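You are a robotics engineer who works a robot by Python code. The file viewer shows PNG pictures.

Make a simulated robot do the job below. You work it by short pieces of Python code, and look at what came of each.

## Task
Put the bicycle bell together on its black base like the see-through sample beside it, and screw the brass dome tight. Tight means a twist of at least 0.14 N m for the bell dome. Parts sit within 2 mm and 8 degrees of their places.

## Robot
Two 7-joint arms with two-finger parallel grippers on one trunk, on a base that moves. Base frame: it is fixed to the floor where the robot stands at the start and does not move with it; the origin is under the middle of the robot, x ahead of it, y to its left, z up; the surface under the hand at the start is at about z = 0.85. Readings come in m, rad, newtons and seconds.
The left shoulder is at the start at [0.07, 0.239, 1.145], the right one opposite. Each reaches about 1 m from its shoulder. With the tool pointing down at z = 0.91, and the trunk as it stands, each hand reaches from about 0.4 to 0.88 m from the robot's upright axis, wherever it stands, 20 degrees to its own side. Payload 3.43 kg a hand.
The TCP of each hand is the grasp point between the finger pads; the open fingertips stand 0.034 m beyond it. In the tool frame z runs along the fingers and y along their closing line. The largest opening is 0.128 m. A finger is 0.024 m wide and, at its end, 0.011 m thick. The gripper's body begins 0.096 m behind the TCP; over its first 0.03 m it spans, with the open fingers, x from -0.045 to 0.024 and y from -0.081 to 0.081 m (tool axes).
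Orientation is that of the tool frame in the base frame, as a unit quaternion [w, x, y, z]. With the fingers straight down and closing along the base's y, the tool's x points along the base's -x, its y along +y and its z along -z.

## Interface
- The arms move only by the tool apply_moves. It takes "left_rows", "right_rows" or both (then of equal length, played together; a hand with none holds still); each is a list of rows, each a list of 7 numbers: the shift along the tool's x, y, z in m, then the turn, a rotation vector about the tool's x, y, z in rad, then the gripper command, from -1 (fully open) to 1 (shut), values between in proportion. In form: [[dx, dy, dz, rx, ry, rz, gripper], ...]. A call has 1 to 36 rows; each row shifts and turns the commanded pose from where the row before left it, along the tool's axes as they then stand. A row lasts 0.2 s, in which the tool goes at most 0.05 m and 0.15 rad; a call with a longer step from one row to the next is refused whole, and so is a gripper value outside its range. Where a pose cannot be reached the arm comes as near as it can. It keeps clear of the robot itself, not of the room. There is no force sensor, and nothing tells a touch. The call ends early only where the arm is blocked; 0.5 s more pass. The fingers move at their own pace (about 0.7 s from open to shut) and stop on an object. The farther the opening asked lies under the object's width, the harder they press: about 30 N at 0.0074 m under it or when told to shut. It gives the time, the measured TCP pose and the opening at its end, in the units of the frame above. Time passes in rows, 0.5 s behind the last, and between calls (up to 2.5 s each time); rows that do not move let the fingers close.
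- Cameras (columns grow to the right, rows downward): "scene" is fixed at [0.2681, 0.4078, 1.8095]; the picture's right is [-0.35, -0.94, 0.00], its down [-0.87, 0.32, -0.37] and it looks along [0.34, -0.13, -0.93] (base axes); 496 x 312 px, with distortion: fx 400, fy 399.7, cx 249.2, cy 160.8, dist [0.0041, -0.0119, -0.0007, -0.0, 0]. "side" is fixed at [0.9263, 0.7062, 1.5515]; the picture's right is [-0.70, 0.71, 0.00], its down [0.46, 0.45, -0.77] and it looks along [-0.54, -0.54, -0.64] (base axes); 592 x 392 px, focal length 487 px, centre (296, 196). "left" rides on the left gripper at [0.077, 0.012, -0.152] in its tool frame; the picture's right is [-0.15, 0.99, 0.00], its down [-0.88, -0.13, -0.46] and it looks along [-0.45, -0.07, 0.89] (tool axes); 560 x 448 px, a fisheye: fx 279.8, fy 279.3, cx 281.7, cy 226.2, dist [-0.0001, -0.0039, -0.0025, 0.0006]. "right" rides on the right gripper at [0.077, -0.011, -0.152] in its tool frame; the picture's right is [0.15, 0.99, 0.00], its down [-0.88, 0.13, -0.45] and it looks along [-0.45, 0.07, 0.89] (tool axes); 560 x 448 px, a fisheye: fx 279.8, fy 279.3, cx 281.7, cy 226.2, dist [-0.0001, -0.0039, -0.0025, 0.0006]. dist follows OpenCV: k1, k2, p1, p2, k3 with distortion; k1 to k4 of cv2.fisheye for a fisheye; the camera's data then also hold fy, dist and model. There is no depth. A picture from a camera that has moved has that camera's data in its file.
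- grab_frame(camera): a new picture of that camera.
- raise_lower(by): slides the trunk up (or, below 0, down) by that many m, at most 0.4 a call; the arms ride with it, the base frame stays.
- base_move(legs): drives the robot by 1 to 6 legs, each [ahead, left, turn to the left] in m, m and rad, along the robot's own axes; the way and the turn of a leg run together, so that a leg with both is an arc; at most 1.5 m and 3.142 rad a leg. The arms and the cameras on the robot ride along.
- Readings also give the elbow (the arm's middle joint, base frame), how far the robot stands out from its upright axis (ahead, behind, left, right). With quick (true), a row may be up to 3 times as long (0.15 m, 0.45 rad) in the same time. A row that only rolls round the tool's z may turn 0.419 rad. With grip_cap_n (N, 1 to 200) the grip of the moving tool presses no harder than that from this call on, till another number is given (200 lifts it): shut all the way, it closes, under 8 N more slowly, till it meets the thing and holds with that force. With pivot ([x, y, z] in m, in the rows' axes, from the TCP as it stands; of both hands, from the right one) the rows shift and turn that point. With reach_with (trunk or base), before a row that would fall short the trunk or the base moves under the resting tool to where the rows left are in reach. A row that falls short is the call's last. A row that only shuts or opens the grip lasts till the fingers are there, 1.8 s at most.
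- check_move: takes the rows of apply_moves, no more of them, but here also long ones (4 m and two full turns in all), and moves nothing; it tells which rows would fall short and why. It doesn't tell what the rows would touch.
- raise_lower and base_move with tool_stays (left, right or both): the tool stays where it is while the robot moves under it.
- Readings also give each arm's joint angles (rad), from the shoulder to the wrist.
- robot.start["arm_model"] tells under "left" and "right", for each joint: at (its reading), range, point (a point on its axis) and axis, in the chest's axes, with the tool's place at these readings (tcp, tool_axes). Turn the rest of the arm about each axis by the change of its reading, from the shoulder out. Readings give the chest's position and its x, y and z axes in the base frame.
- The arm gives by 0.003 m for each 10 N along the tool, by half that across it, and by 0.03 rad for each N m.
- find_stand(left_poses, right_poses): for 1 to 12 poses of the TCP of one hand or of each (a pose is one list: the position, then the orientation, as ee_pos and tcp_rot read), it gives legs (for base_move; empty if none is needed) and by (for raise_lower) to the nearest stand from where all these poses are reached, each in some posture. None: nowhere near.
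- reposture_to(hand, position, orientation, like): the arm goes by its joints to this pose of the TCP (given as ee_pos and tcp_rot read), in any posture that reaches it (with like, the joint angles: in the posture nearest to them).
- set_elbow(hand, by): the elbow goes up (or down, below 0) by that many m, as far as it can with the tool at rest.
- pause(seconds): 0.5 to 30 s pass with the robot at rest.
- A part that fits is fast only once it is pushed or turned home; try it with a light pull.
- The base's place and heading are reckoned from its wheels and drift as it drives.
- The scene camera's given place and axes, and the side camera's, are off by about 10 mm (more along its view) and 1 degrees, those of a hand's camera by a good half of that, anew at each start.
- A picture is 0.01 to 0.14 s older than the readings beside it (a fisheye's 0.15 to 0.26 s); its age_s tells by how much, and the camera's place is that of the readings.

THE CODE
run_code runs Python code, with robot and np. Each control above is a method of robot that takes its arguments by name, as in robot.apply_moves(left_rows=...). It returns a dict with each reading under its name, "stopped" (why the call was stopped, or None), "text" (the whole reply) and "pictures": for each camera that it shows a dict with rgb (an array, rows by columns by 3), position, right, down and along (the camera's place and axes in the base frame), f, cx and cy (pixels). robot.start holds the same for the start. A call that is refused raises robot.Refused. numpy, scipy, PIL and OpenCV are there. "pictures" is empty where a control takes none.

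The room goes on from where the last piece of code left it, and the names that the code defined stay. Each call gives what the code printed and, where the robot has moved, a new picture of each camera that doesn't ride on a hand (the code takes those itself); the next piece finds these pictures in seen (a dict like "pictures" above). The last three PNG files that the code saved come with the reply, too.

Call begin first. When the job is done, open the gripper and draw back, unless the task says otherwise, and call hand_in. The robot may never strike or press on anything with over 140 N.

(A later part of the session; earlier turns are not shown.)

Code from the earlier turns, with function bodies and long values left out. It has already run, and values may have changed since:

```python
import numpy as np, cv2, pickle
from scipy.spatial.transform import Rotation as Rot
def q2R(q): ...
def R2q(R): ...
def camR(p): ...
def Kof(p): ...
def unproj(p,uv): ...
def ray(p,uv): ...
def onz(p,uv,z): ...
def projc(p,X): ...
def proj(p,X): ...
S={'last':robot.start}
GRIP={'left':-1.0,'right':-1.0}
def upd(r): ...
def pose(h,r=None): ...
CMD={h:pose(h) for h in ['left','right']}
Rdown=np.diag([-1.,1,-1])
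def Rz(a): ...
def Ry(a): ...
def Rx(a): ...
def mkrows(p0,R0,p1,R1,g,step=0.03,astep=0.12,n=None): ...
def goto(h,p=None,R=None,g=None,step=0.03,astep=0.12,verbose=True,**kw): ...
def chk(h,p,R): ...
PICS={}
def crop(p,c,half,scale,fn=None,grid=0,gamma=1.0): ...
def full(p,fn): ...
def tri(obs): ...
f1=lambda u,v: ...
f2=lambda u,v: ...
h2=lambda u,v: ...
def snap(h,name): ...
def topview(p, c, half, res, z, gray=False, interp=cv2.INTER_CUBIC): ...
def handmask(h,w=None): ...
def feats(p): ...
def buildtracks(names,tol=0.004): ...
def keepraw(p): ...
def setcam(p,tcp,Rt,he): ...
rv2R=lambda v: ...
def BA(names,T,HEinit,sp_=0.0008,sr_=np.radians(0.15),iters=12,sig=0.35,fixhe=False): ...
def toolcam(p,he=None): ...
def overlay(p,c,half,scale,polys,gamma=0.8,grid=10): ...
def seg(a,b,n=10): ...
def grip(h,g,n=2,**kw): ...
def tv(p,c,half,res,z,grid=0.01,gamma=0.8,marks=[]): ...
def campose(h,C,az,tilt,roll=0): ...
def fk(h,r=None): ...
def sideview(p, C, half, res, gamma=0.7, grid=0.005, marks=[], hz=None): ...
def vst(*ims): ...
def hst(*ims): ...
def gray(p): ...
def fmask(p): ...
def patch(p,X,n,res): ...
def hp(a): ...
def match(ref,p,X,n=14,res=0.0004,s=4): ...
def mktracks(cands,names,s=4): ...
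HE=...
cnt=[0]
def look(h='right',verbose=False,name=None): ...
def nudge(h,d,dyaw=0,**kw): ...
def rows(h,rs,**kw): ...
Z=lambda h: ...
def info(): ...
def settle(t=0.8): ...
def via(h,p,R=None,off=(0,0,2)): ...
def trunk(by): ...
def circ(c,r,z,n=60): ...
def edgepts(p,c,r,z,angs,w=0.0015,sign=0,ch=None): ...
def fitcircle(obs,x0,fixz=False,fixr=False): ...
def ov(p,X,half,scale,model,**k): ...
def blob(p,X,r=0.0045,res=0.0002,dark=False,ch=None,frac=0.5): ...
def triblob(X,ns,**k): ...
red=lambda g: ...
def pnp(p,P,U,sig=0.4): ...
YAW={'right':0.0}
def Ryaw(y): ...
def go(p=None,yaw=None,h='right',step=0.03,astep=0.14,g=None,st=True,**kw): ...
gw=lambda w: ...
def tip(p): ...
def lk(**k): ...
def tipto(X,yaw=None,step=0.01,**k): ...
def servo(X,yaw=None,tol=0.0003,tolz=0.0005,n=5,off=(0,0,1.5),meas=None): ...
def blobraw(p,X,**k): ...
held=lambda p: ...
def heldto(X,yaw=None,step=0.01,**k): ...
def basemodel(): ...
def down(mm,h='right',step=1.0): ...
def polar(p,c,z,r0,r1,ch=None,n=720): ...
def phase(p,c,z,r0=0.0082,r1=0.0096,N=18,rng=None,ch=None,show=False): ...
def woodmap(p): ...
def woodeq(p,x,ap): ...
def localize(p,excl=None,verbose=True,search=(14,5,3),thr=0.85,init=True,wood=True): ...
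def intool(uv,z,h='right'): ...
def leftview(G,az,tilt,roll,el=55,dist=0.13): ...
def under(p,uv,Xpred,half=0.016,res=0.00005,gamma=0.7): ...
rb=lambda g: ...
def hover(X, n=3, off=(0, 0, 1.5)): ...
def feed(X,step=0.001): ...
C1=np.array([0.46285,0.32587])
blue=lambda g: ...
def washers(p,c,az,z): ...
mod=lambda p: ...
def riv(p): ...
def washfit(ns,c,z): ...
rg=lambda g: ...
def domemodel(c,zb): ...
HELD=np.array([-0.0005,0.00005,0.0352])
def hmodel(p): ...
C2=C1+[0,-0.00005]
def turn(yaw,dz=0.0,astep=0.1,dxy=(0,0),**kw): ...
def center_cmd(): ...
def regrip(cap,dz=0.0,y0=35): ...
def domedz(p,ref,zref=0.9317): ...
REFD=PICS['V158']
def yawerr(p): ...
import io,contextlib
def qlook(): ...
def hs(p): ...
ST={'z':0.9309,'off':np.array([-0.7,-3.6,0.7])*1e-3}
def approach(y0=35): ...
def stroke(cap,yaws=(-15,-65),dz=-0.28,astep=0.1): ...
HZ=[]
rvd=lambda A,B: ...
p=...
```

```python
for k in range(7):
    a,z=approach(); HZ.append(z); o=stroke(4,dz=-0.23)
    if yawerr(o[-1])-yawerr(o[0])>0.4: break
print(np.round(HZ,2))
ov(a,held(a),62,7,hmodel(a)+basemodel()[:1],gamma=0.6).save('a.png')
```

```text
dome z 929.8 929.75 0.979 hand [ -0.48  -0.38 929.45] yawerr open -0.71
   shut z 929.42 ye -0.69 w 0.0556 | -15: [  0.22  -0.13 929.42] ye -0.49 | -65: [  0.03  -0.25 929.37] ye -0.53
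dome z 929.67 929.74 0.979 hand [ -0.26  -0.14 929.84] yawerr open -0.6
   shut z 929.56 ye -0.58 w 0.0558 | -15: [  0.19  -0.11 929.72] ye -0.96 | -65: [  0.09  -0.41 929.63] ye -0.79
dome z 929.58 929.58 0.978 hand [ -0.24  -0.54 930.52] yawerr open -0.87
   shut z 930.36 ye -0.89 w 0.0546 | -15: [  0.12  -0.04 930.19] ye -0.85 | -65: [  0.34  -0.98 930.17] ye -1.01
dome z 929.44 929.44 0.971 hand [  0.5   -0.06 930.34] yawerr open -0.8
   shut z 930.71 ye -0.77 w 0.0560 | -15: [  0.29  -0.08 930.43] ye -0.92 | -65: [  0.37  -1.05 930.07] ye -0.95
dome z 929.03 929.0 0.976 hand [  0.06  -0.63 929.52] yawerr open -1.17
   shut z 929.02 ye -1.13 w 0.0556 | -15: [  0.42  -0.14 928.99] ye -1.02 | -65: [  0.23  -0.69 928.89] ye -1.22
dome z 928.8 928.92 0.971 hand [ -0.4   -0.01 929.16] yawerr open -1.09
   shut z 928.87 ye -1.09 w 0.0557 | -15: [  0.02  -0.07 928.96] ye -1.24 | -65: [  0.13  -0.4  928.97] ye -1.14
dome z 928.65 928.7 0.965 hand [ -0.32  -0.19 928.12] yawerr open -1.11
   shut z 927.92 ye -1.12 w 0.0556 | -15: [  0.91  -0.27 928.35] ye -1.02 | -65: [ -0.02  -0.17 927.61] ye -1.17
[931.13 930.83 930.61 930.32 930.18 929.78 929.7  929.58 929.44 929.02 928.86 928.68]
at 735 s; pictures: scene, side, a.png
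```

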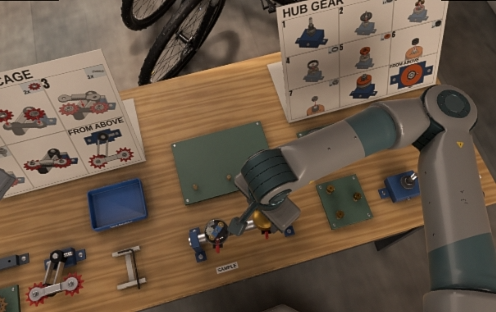

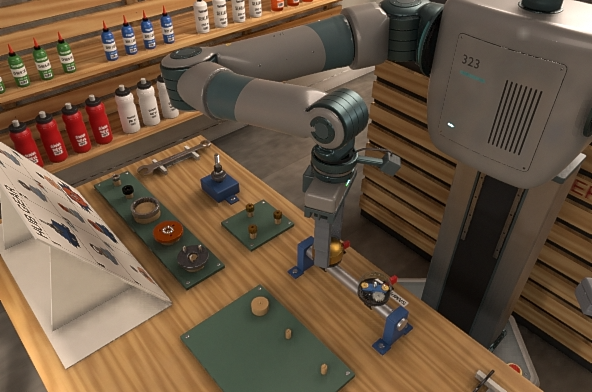

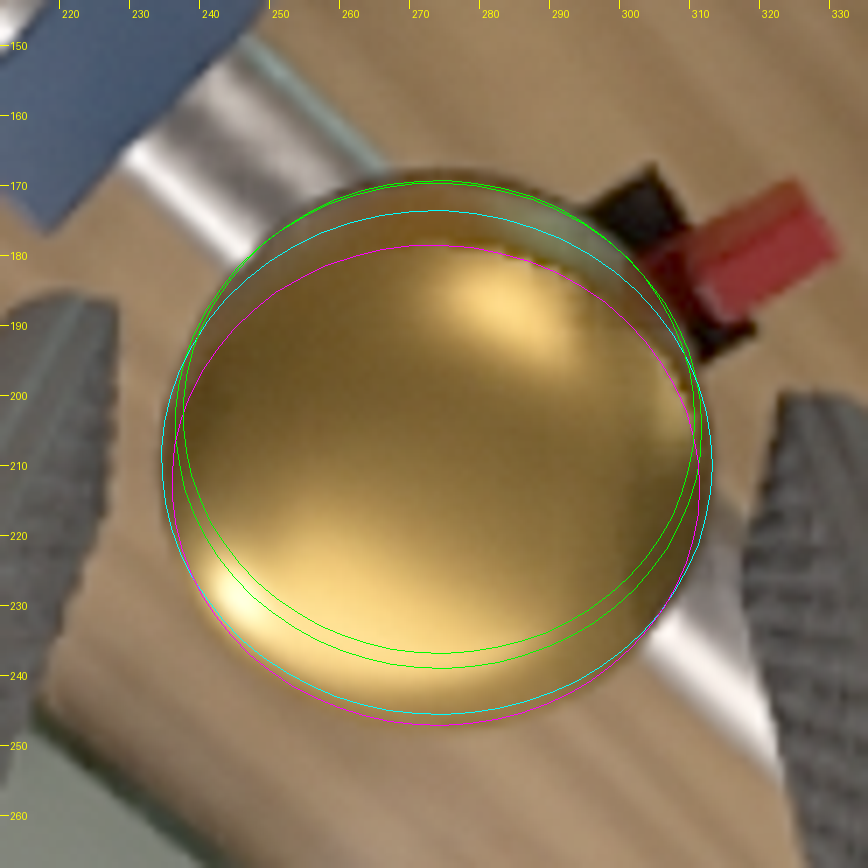

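```python
print(S['last']['right_elbow'],S['last']['chest position'],S['last']['right_joint angles'])
GRIP['right']=gw(0.075); rows('right',[Z('right')]*2); settle(0.5)
go(CMD['right'][0]+[0,0,0.04],step=0.01)
r=upd(robot.set_elbow(hand='right',by=0.15)); print(r['right_elbow'],r['chest position'],r['right_joint angles'])
# re-zero my command frame on the readings, in free air
settle(); p=qlook(); YAW['right']=float(np.degrees(np.arctan2(-p['raw'][1][1,0],-p['raw'][1][0,0]))); CMD['right']=(p['raw'][0].copy(),p['raw'][1].copy())
goto('right',np.r_[C2,0.965]-Ryaw(35)@HELD,Ryaw(35)); YAW['right']=35; settle(); p=look(); ST['off']=p['T'][0]-CMD['right'][0]
go(np.r_[C2,0.945]-Ryaw(35)@HELD-ST['off'],step=0.01); p=look(); print(hs(p)); ST['z']=0.9285
```

```text
[0.4745, -0.0099, 1.1491] [0.0236, 0.4192, 1.1898] [1.445, 0.518, -1.395, 2.246, -1.588, 1.73, -0.272]
[0.4481, -0.0012, 1.3345] [0.0237, 0.4184, 1.1806] [2.002, 0.496, -1.892, 2.236, -1.335, 1.26, -0.347]
right at [0.4625 0.3258 0.9989] err mm [ 0.   0.3 -1.3] rot err deg [-0.25  0.04 -0.09] w 0.0747
V242 true [461.08 325.94 998.2 ] true-cmd [-1.39  0.44 -2.  ] [-0.22  0.   -0.18] w 0.0747
V243 true [462.33 325.01 980.64] true-cmd [-1.53 -0.04 -1.56] [-0.22  0.01 -0.18] w 0.0747
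[ -0.14  -0.62 945.44]
at 748 s; pictures: scene, side
```

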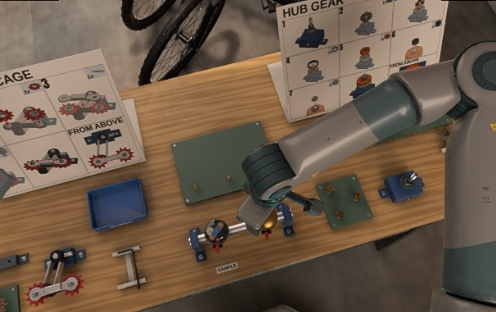

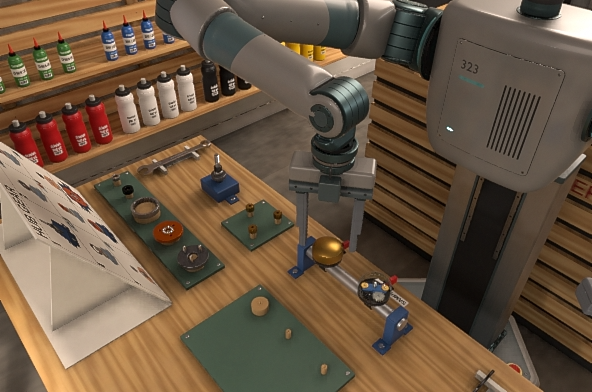

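```python
ST['off']=p['T'][0]-CMD['right'][0]
go(np.r_[C2,0.932]-Ryaw(35)@HELD-ST['off'],step=0.005)
for k in range(6):
    a,z=approach(); HZ.append(z); o=stroke(4,dz=-0.23)
print(np.round(HZ,2)); print(S['last']['right_elbow'],S['last']['chest position'])
ov(a,held(a),62,7,hmodel(a)+basemodel()[:1],gamma=0.6).save('a.png')
```

```text
dome z 928.63 928.63 0.966 hand [ -0.07  -0.31 928.35] yawerr open -0.15
   shut z 928.79 ye -0.15 w 0.0551 | -15: [  0.46  -0.23 928.91] ye -0.20 | -65: [  0.2   -0.62 928.81] ye -0.05
dome z 928.65 928.65 0.969 hand [ -0.16  -0.66 928.3 ] yawerr open -0.23
   shut z 928.85 ye -0.22 w 0.0556 | -15: [  0.14  -0.14 928.5 ] ye -0.05 | -65: [  0.46  -1.19 928.98] ye 0.05
dome z 928.64 928.64 0.968 hand [  0.42   0.08 928.62] yawerr open -0.31
   shut z 928.83 ye -0.30 w 0.0559 | -15: [ -0.01  -0.03 928.28] ye -0.01 | -65: [  0.65  -1.58 929.01] ye -0.17
dome z 928.37 928.38 0.971 hand [ -0.23   0.12 928.68] yawerr open -0.44
   shut z 928.42 ye -0.43 w 0.0559 | -15: [ -0.97   0.21 928.63] ye -0.20 | -65: [  0.16  -0.55 928.81] ye -0.49
dome z 928.43 928.59 0.965 hand [ -0.31   0.24 928.31] yawerr open -0.78
   shut z 928.19 ye -0.45 w 0.0559 | -15: [ -0.15  -0.08 928.6 ] ye -0.38 | -65: [  0.08  -0.32 928.59] ye -0.63
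dome z 928.45 928.61 0.968 hand [  0.51  -0.22 928.37] yawerr open -0.7
   shut z 928.07 ye -0.68 w 0.0558 | -15: [  0.59  -0.25 928.21] ye -0.60 | -65: [  0.46  -1.2  929.16] ye -0.47
[931.13 930.83 930.61 930.32 930.18 929.78 929.7  929.58 929.44 929.02 928.86 928.68 928.63 928.65 928.64 928.38 928.51 928.53]
[0.4648, -0.0033, 1.2868] [0.0228, 0.4189, 1.1816]
at 841 s; pictures: scene, side, a.png
```

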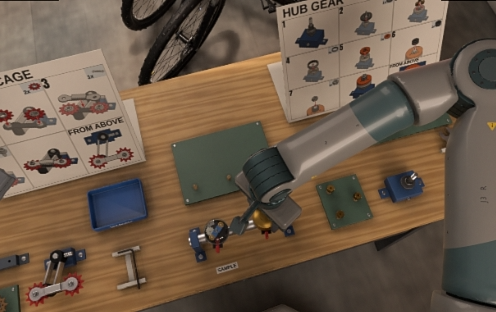

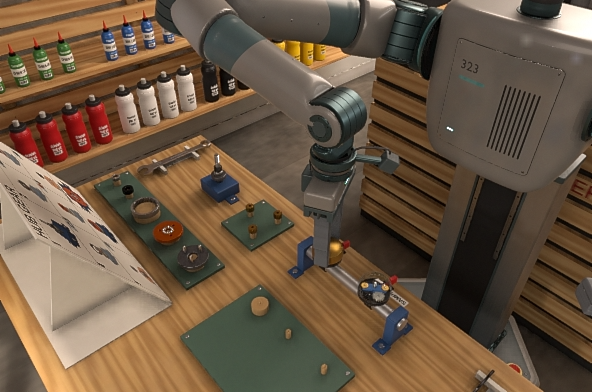

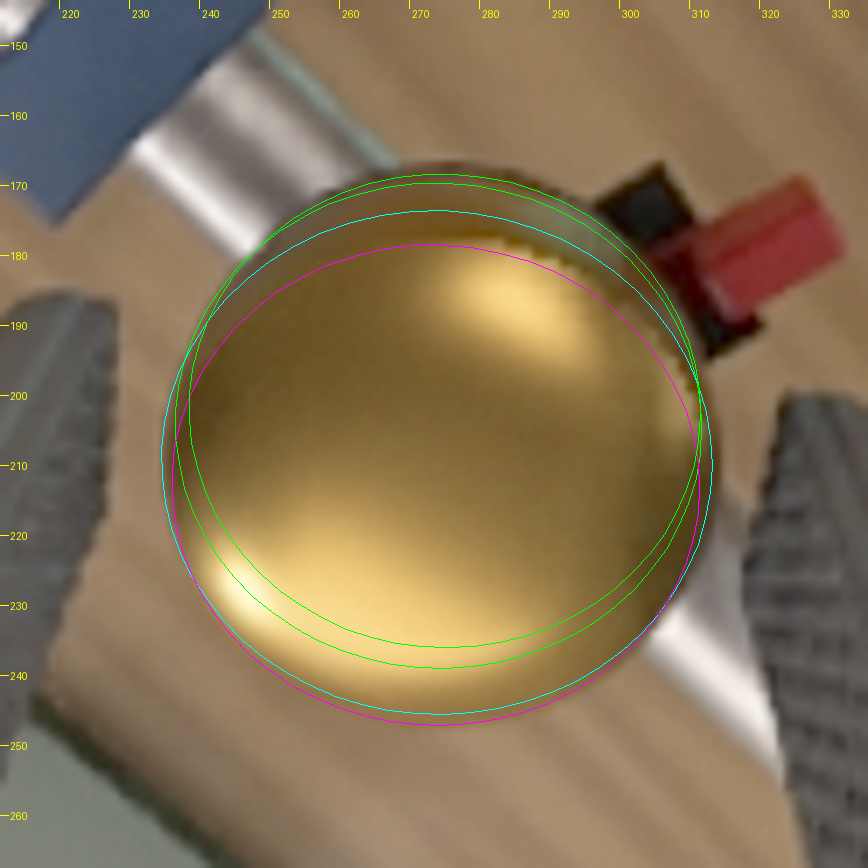

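```python
def openup():
    GRIP['right']=gw(0.066); rows('right',[Z('right')]*2); settle(0.8)
def shut(cap):
    GRIP['right']=1; rows('right',[Z('right')],grip_cap_n=cap); settle(1.5)
def axial(cap,mm):
    ST['z']=0.9285
    openup(); go(np.r_[C2,0.9315]-Ryaw(-15)@HELD-ST['off'],-15); a=qlook()
    e=np.r_[C2,0.9315]-held(a)
    if np.linalg.norm(e[:2])>0.0005: via('right',CMD['right'][0]+0.8*e); a=qlook(); ST['off']=ST['off']-0.6*e
    shut(cap); b=qlook(); go(CMD['right'][0]-[0,0,mm*1e-3],step=0.0007); c=qlook(); openup(); d=qlook()
    print('cap',cap,'open',hs(a),'shut',hs(b),'pushed',hs(c),'released',hs(d),'give by cmd %.2f springback %.2f'%(hs(c)[2]-(hs(a)[2]-mm),hs(c)[2]-hs(d)[2]),'w',b['w'],c['w'])
axial(4,4.5); axial(4,4.5); axial(7,5)
```

```text
cap 4 open [ -0.05  -0.5  931.82] shut [  0.31  -0.11 932.05] pushed [ -0.05   0.03 928.27] released [  0.09   0.34 926.67] give by cmd 0.95 springback 1.60 w 0.0554 0.0552
cap 4 open [  0.2    0.08 931.42] shut [  0.46  -0.16 931.29] pushed [  0.18  -0.13 929.84] released [  0.14  -0.69 927.5 ] give by cmd 2.92 springback 2.34 w 0.0554 0.0555
cap 7 open [ -0.13  -0.36 931.77] shut [  0.45  -0.25 932.19] pushed [  0.25  -0.14 930.54] released [  0.43  -0.59 927.4 ] give by cmd 3.77 springback 3.14 w 0.0553 0.0551
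at 874 s; pictures: scene, side
```

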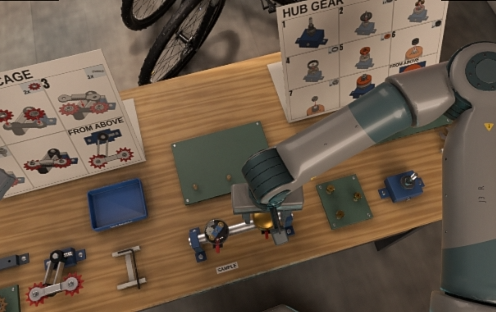

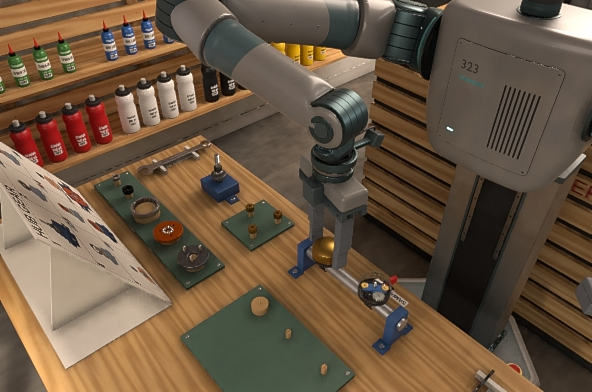

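```python
def trueyaw(p): return np.degrees(np.arctan2(-p['T'][1][1,0],-p['T'][1][0,0]))
def tighten(cap,y0=15,y1=-30,astep=0.06):
    openup(); go(np.r_[C2,0.9285]-Ryaw(y0+8)@HELD-ST['off'],y0+8); go(np.r_[C2,0.9285]-Ryaw(y0)@HELD-ST['off'],y0); a=qlook()
    for i in range(2):
        e=np.r_[C2,0.9285]-held(a)
        if np.linalg.norm(e[:2])<0.0005 and abs(e[2])<0.001: break
        via('right',CMD['right'][0]+0.8*e); a=qlook(); ST['off']=ST['off']-0.6*e
    shut(cap); b=qlook()
    p0,R0=CMD['right']; c0=p0+R0@HELD; R1=Rz(y1-y0)@R0; go(c0-R1@HELD,y1,astep=astep); c=qlook()
    openup(); d=qlook()
    print('cap',cap,'yaw err open %.2f shut %.2f loaded %.2f released %.2f'%tuple(yawerr(q) for q in(a,b,c,d)),'-> wind-up %.3f Nm, springback %.3f Nm'%(np.radians(yawerr(c)-yawerr(a))/0.03,np.radians(yawerr(c)-yawerr(d))/0.03),hs(b),hs(c),'w',c['w'])
for cap in (8,8,8): tighten(cap)
```

```text
cap 8 yaw err open -0.44 shut -0.60 loaded -0.16 released -0.66 -> wind-up 0.165 Nm, springback 0.293 Nm [ -0.7   -0.19 929.13] [  0.18  -0.2  929.18] w 0.0558
cap 8 yaw err open -0.31 shut -0.75 loaded -0.26 released -0.76 -> wind-up 0.030 Nm, springback 0.290 Nm [  0.33   0.06 928.51] [  0.34  -0.26 929.03] w 0.0554
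cap 8 yaw err open -0.42 shut -0.40 loaded -0.02 released -0.52 -> wind-up 0.231 Nm, springback 0.292 Nm [  0.27   0.05 928.17] [  0.22  -0.19 928.71] w 0.0554
at 926 s; pictures: scene, side
```

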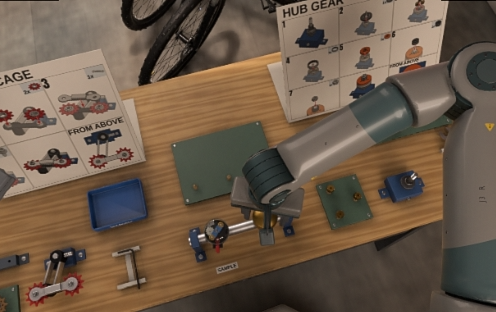

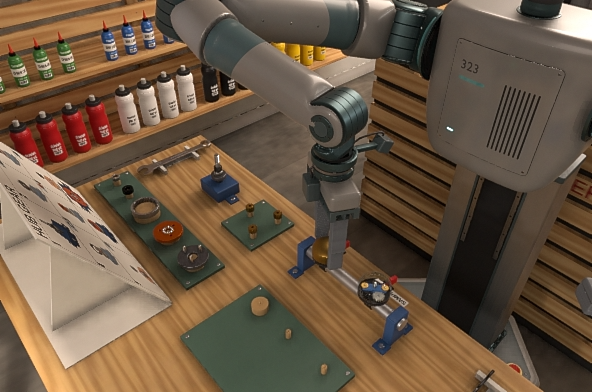

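```python
for cap in (2,2,4,4): tighten(cap)
```

```text
cap 2 yaw err open -0.28 shut -0.71 loaded -0.23 released -0.23 -> wind-up 0.032 Nm, springback 0.002 Nm [  0.22   0.01 928.97] [  0.03  -0.04 928.73] w 0.0558
cap 2 yaw err open -0.66 shut -0.67 loaded -0.38 released -0.37 -> wind-up 0.163 Nm, springback -0.004 Nm [  0.14   0.02 928.8 ] [  0.56  -0.44 928.74] w 0.0558
cap 4 yaw err open -0.34 shut -0.31 loaded -0.31 released -0.31 -> wind-up 0.016 Nm, springback -0.002 Nm [  0.17   0.   928.22] [  0.43  -0.32 928.32] w 0.0557
cap 4 yaw err open -0.11 shut -0.57 loaded 0.02 released -0.48 -> wind-up 0.078 Nm, springback 0.293 Nm [ -0.02  -0.01 928.29] [  0.2   -0.22 928.17] w 0.0558
at 993 s; pictures: scene, side
```

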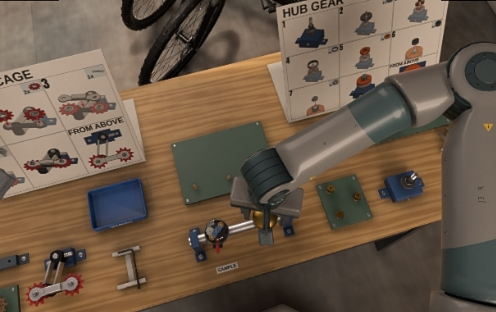

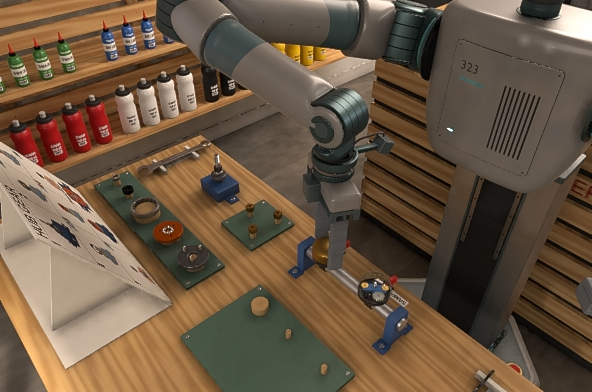

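```python
for cap in (9,9,9,9): tighten(cap,y0=10,y1=-20)
a,z=approach(); print(z)
```

```text
cap 9 yaw err open -0.28 shut -0.29 loaded -0.00 released -0.51 -> wind-up 0.159 Nm, springback 0.292 Nm [  0.04  -0.12 928.3 ] [  0.42  -0.19 929.1 ] w 0.0548
cap 9 yaw err open -0.02 shut -0.41 loaded 0.10 released -0.40 -> wind-up 0.068 Nm, springback 0.289 Nm [  0.05  -0.04 928.03] [ -0.24   0.03 928.84] w 0.0549
cap 9 yaw err open -0.03 shut -0.27 loaded -0.05 released -0.04 -> wind-up -0.012 Nm, springback -0.004 Nm [  0.02  -0.09 928.43] [  0.44  -0.21 928.97] w 0.055
cap 9 yaw err open -0.02 shut -0.04 loaded 0.32 released -0.22 -> wind-up 0.198 Nm, springback 0.313 Nm [  0.34  -0.   928.99] [ -0.38   0.11 929.18] w 0.0549
dome z 928.64 928.65 0.971 hand [ -0.04  -0.12 928.89] yawerr open -0.17
928.645
at 1052 s; pictures: scene, side
```

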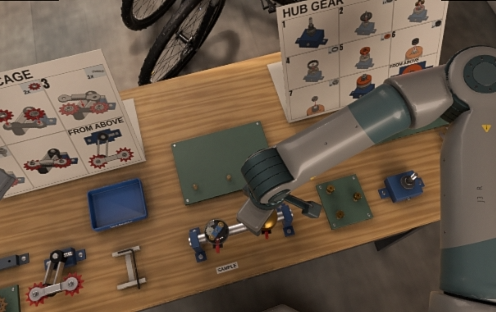

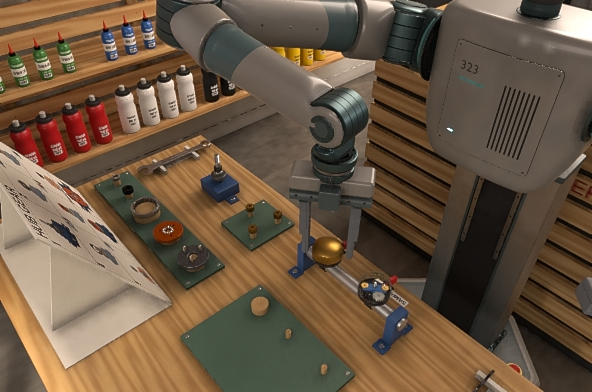

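```python
axial(9,6.5); axial(9,6.5)
```

```text
cap 9 open [  0.37  -0.29 931.39] shut [  0.37  -0.15 931.23] pushed [  0.2   -0.11 928.39] released [  0.26  -0.81 925.04] give by cmd 3.50 springback 3.35 w 0.0556 0.0553
cap 9 open [  0.09   0.19 931.49] shut [  0.18  -0.09 931.24] pushed [  0.45  -0.19 927.78] released [  0.22   0.19 925.19] give by cmd 2.79 springback 2.59 w 0.0549 0.0552
at 1076 s; pictures: scene, side
```

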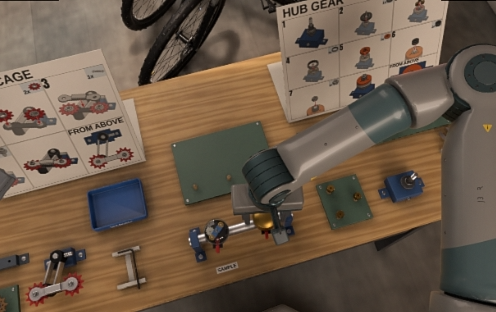

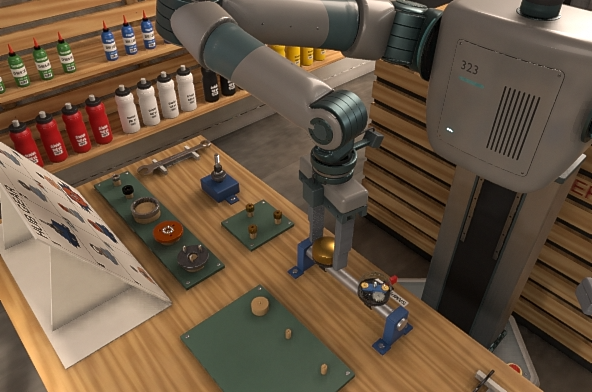

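```python
go(CMD['right'][0]+[0,0,0.0035],step=0.002)
tighten(10,y0=10,y1=-25)
GRIP['right']=gw(0.078); rows('right',[Z('right')]*2); settle(0.5)
go(CMD['right'][0]+[0,0,0.03],step=0.005); go(CMD['right'][0]+[0,0,0.04],step=0.02)
settle(); p=qlook(); CMD['right']=(p['raw'][0].copy(),p['raw'][1].copy())
goto('right',[0.535,0.33,1.02],Rdown,g=gw(0.05)); YAW['right']=0; settle(); p=look()
go([0.535,0.33,0.905],step=0.02); p=look(name='final_top',verbose=True)
hst(tv(p,(0.452,0.3259),(0.04,0.034),0.00009,0.9335,grid=0.005,gamma=0.7),tv('rot_top',(0.452,0.3259),(0.04,0.034),0.00009,0.9335,grid=0.005,gamma=0.7)).save('a.png')
```

```text
cap 10 yaw err open 0.07 shut -0.22 loaded 0.19 released -0.31 -> wind-up 0.072 Nm, springback 0.290 Nm [ -0.36  -0.11 928.51] [  0.01  -0.08 929.21] w 0.0555
right at [0.5341 0.3314 1.0196] err mm [-0.9  1.4 -0.4] rot err deg [0.11 0.11 0.11] w 0.0542
V358 true [ 533.6   329.51 1020.08] true-cmd [-1.4  -0.49  0.08] [0.05 0.27 0.16] w 0.051
loc n=56 nw=20540 med=0.14 tcp [533.53 328.86 905.6 ] d mm [-0.5 -0.7  0.8] deg [0.03 0.   0.03] sd [0.02 0.03 0.02]
final_top true [533.53 328.86 905.6 ] true-cmd [-1.47 -1.14  0.6 ] [-0.03  0.32  0.16] w 0.0496
at 1105 s; pictures: scene, side, a.png
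```

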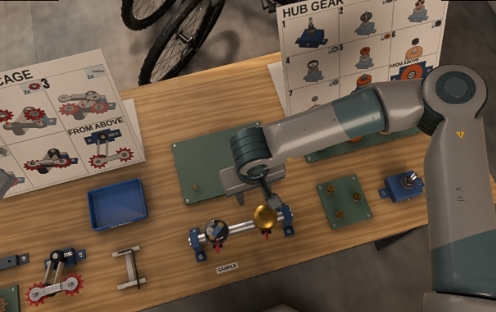

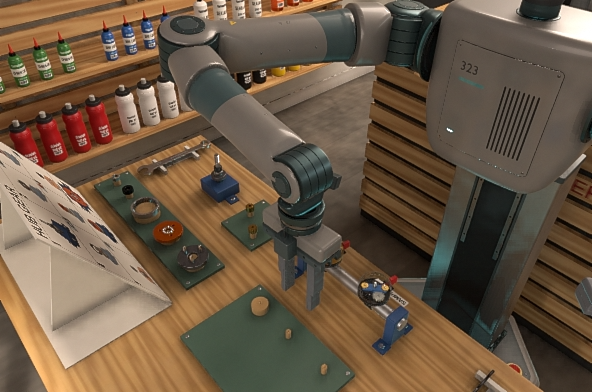

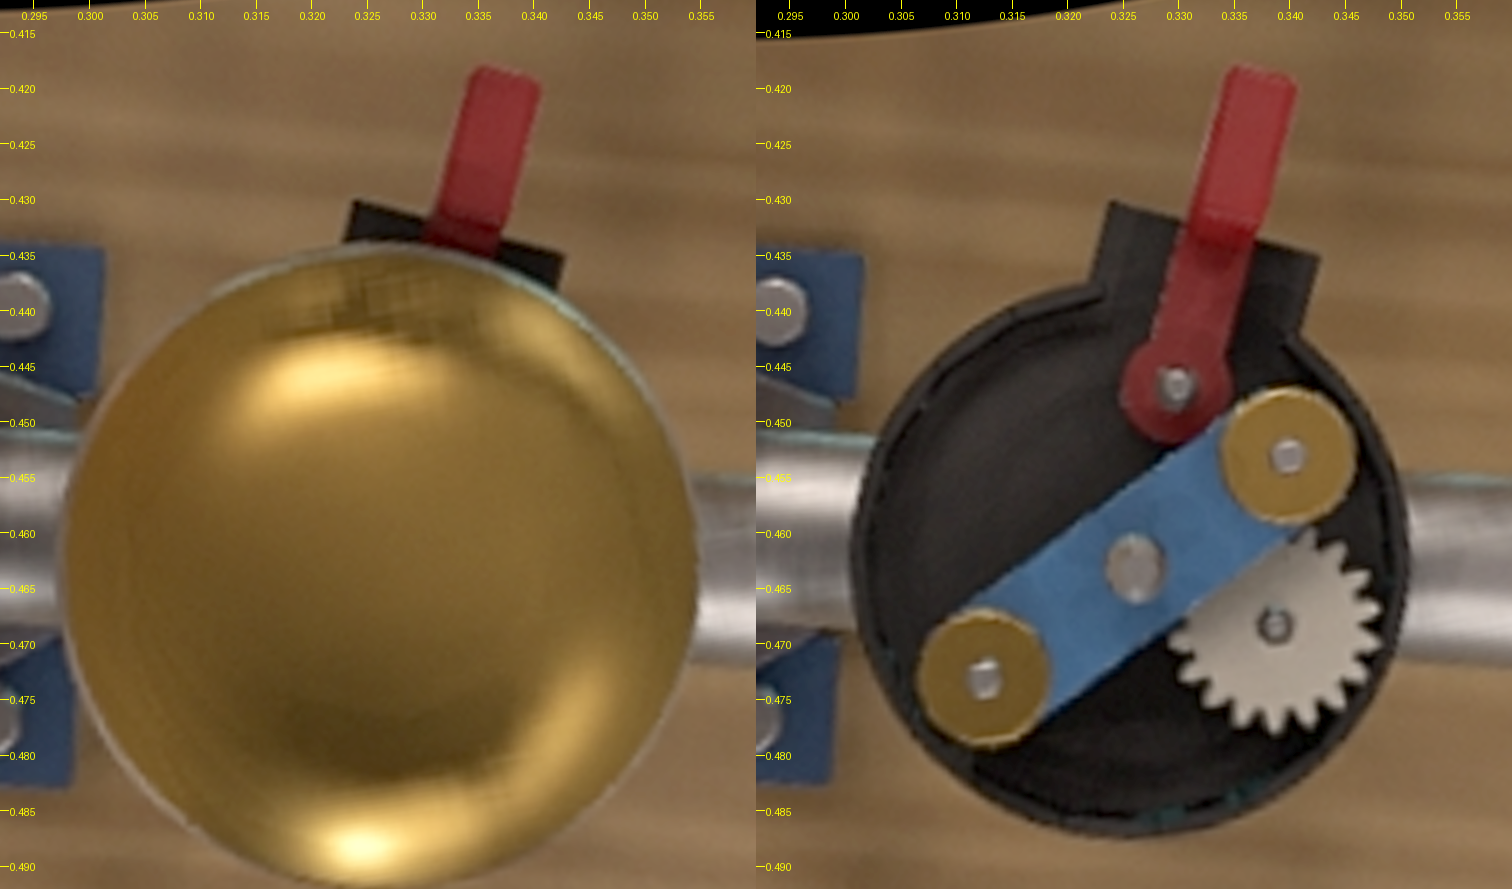

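```python
go([0.535,0.33,1.0],step=0.02); go([0.56,0.33,1.10],g=1)
pp,R=campose('right',[0.52,0.19,1.10],65,60); t=chk('right',pp,R); print(t)
if 'every row' in t:
    r=goto('right',pp,R); print(r['right_elbow'],r['chest position'])
    if r['right_elbow'][2]<1.27: r=upd(robot.set_elbow(hand='right',by=float(1.30-r['right_elbow'][2]))); print(r['right_elbow'])
    pp,R=campose('right',[0.52,0.19,1.02],65,60); r=goto('right',pp,R,step=0.02); print(fk('right')[3:])
```

```text
every row is in reach
right at [0.5843 0.3467 1.091 ] err mm [-2.1 -1.4 -0.3] rot err deg [0.1  0.31 0.11] w 0.0
[0.3679, -0.147, 1.1654] [0.0218, 0.4182, 1.1809]
[0.3675, -0.1485, 1.1646]
right at [0.5845 0.3481 1.0119] err mm [-1.9 -0.   0.6] rot err deg [ 0.2   0.25 -0.01] w 0.0
[[ 0.3596 -0.1499  1.1188]
 [ 0.424  -0.0577  1.12  ]
 [ 0.4956  0.1594  1.132 ]
 [ 0.5157  0.2026  1.1047]
 [ 0.5817  0.3451  1.0147]]
at 1117 s; pictures: scene, side
```

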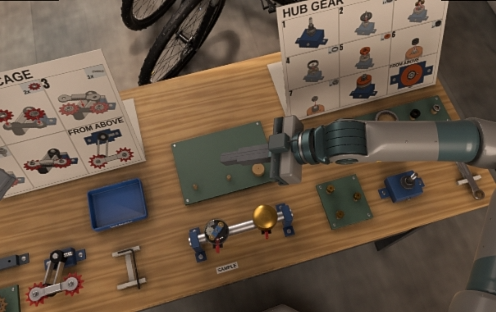

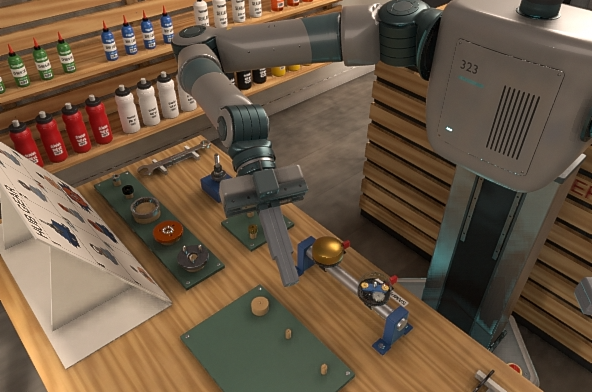

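```python
print(S['last']['right_joint angles'])
r=upd(robot.set_elbow(hand='right',by=0.10)); print(r['right_elbow'],r['right_joint angles'],r['stopped'],r['right_ee_pos'])
print('axle top',tri([('R0',h2(117,89)),('L0',h2(14,360)),(robot.start['pictures']['side'],(217.5,156))]))
```

```text
[1.33, 0.934, -1.417, 2.204, -1.892, 0.583, -2.929]
[0.3655, -0.1505, 1.1498] [1.457, 0.941, -1.583, 2.203, -1.916, 0.494, -2.871] None [0.585, 0.3477, 1.0114]
axle top (array([ 0.4388, -0.0149,  0.9509]), [array([1.1, 0.4]), array([ 1., -1.]), array([-0.8, -2. ])])
at 1118 s; pictures: scene, side
```

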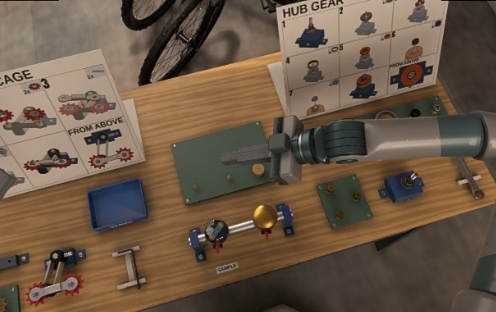

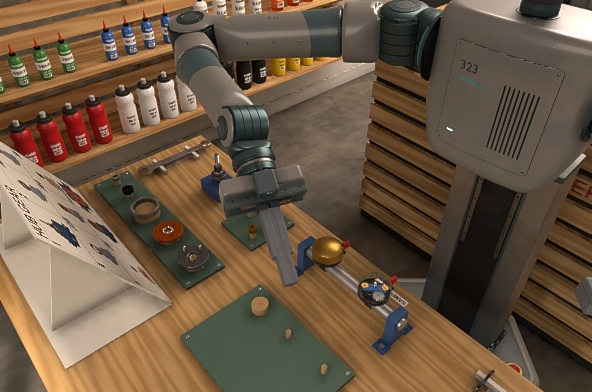

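```python
pp,R=campose('right',[0.52,0.19,0.98],65,60); r=goto('right',pp,R,step=0.015); F=fk('right'); print(F[3:6])
if F[4][2]>1.085:
    pp,R=campose('right',[0.52,0.19,0.947],65,60); r=goto('right',pp,R,step=0.015); print(fk('right')[3:6])
settle(1.0); p=snap('right','side_final'); keepraw(p); setcam(p,*p['raw'],HE['right'])
vst(sideview(p,np.r_[C1,0.934],(0.048,0.022),0.00008,gamma=0.6,grid=0.002),sideview(p,[0.4697,0.4354,0.934],(0.048,0.022),0.00008,gamma=0.6,grid=0.002)).save('a.png')
```

```text
right at [0.5861 0.3484 0.9706] err mm [-0.3  0.3 -0.7] rot err deg [0.27 0.23 0.18] w 0.0
[[ 0.3621 -0.1486  1.1233]
 [ 0.4253 -0.0567  1.1086]
 [ 0.4954  0.1606  1.0913]]
right at [0.5854 0.3478 0.9394] err mm [-1.  -0.3  1.1] rot err deg [ 0.2   0.25 -0.01] w 0.0
[[ 0.3601 -0.1463  1.1041]
 [ 0.4237 -0.0557  1.084 ]
 [ 0.4963  0.16    1.0595]]
at 1121 s; pictures: scene, side, a.png
```

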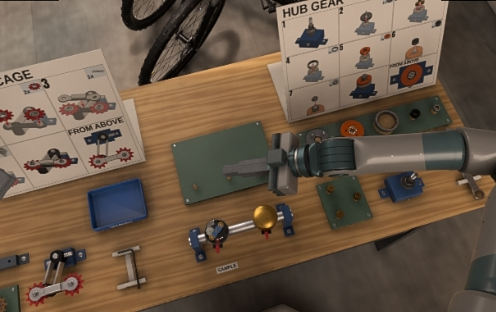

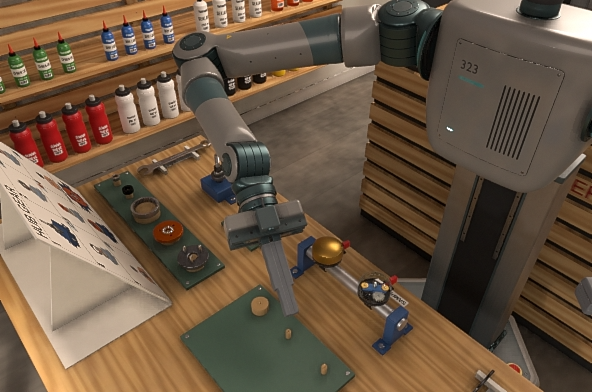

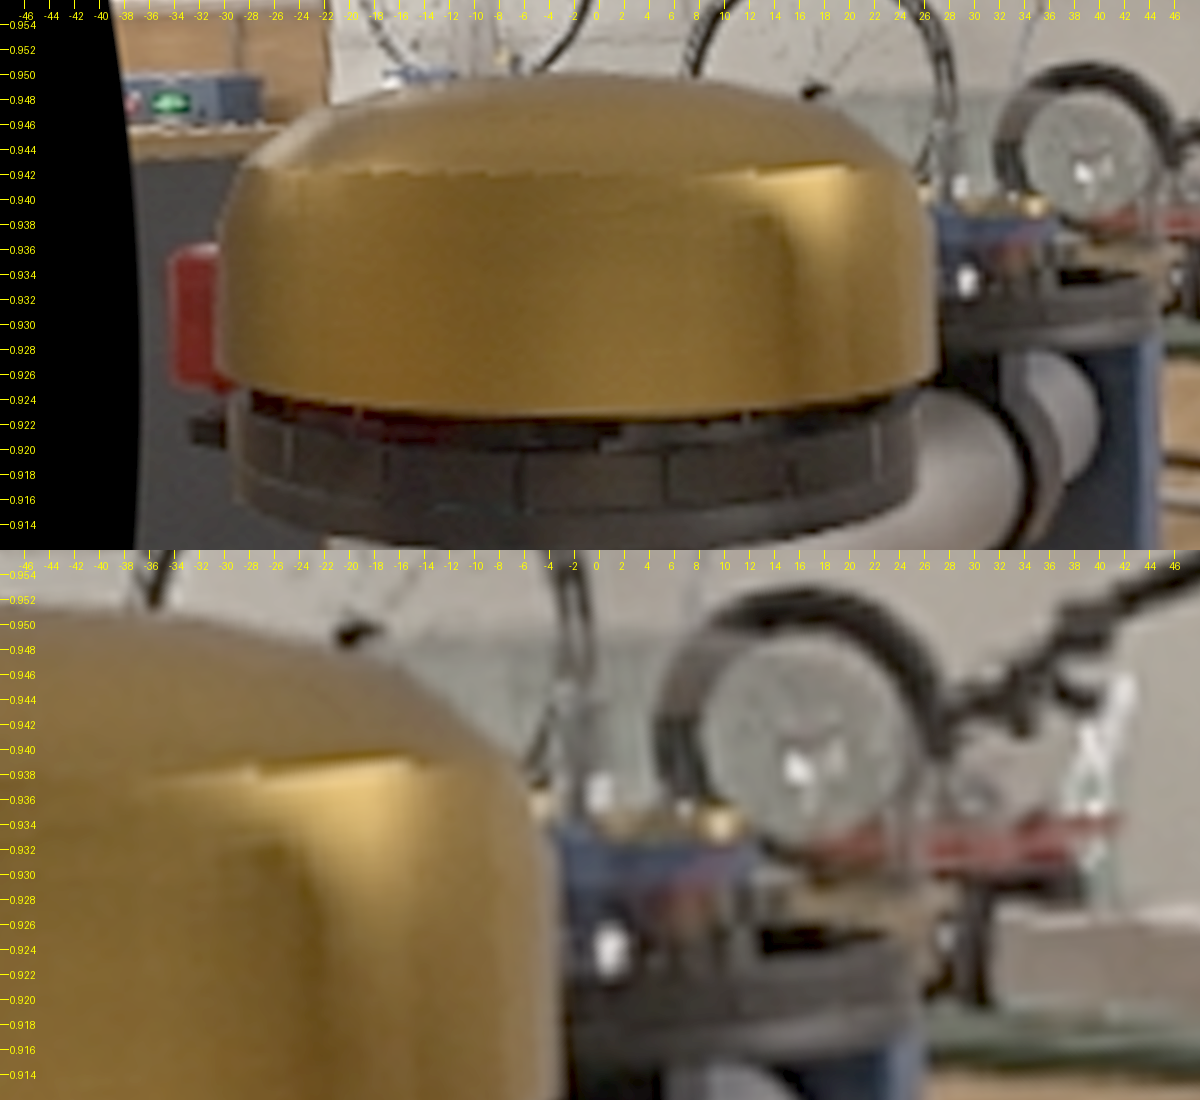

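```python
pp,R=campose('right',[0.52,0.19,1.10],65,60); goto('right',pp,R,step=0.02)
print(chk('right',[0.52,0.20,1.20],Rdown)); r=goto('right',[0.52,0.20,1.20],Rdown); YAW['right']=0
grip('right',-1,4); grip('left',-1,4); settle(2.0)
p=snap('right','end'); full(p,'a.png')
s1=snap('side','sd_end'); s0=robot.start['pictures']['side']
hst(crop(s0,(270,270),(190,122),2),crop(s1,(270,270),(190,122),2)).save('b.png')
print(S['last']['text'])
```

```text
right at [0.5872 0.3478 1.0935] err mm [ 0.8 -0.3  2.2] rot err deg [0.07 0.47 0.  ] w 0.0
every row is in reach
right at [0.5217 0.1998 1.2027] err mm [ 1.7 -0.2  2.7] rot err deg [ 0.34 -0.11  0.23] w 0.0
t: 1131.8
left_ee_pos: [0.5611, 0.7216, 1.2389]
left_tcp_rot: [-0.252, 0.232, -0.635, 0.693]
left_width: 0.128
left_joint angles: [0.066, 1.712, -0.024, 2.236, 0.712, 0.257, 2.571]
left_elbow: [0.1194, 1.0789, 1.2361]
right_ee_pos: [0.5219, 0.1999, 1.2028]
right_tcp_rot: [-0.001, 0.0, 1.0, 0.001]
right_width: 0.1281
right_joint angles: [2.155, 0.756, -1.611, 1.894, -1.047, 1.77, -1.963]
right_elbow: [0.3679, -0.0921, 1.3567]
trunk travel left (down, up): [-0.653, 0.287]
robot x, y, heading: [0.0204, 0.4178, -0.002]
stands out: [0.575, 0.299, 0.744, 0.579]
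chest position: [0.0221, 0.4187, 1.1735]
chest axes: [[1.0, -0.0031, -0.0029], [0.0031, 1.0, -0.0009], [0.0029, 0.0009, 1.0]]
at 1132 s; pictures: scene, side, a.png, b.png
```

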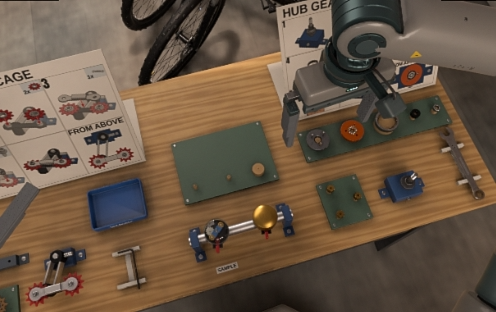

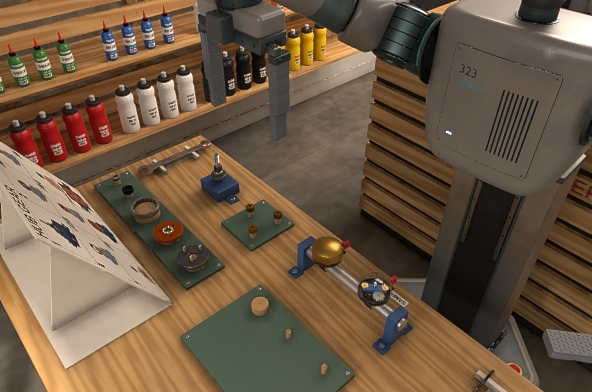

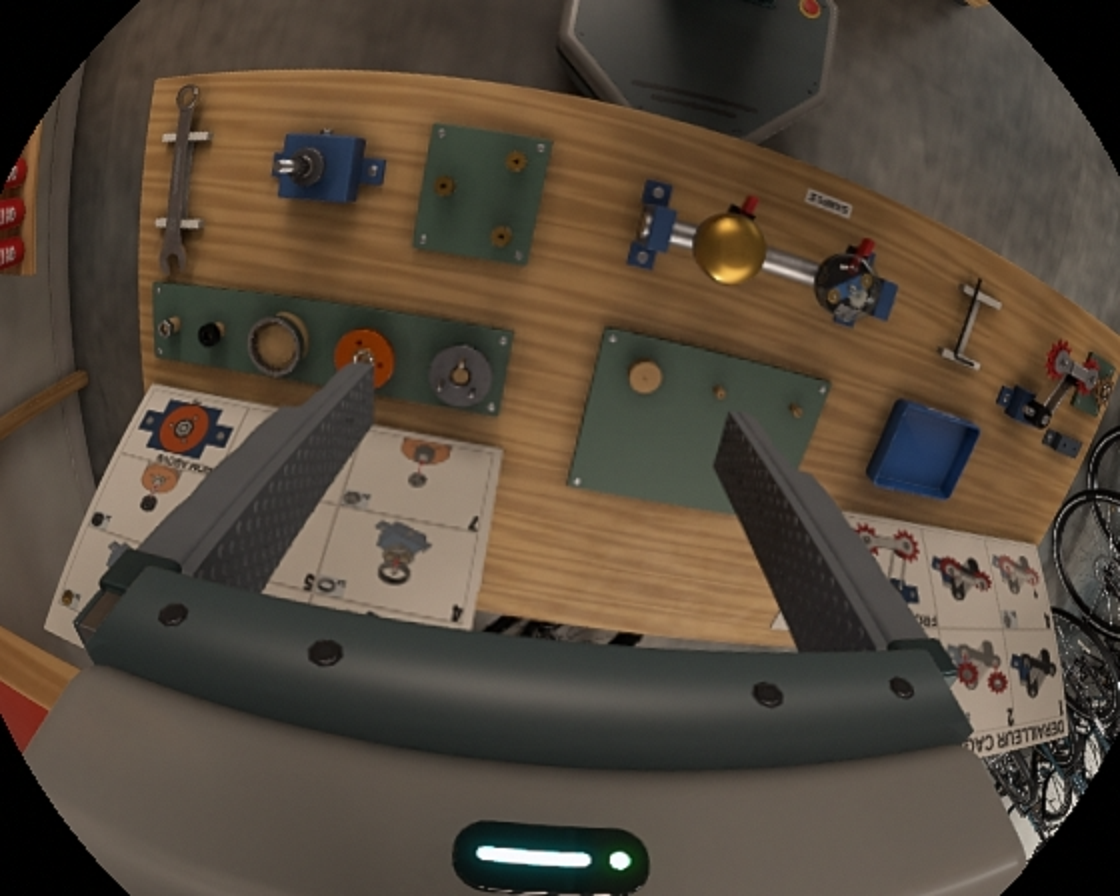

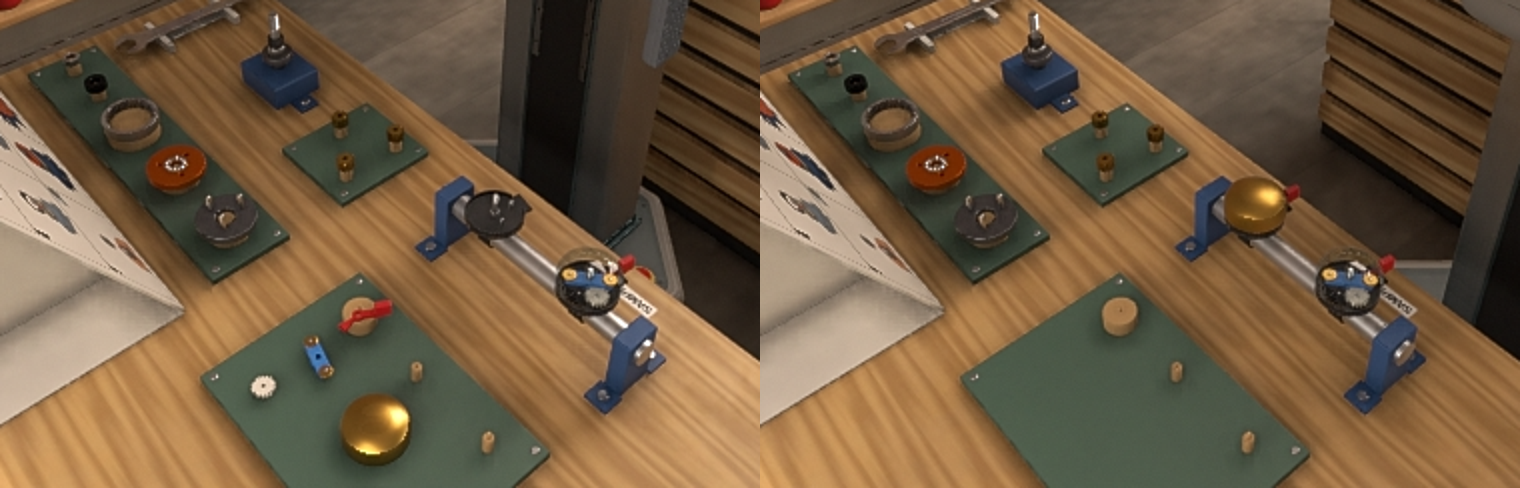

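Request:
hand_in()

```text
Handed in.
```

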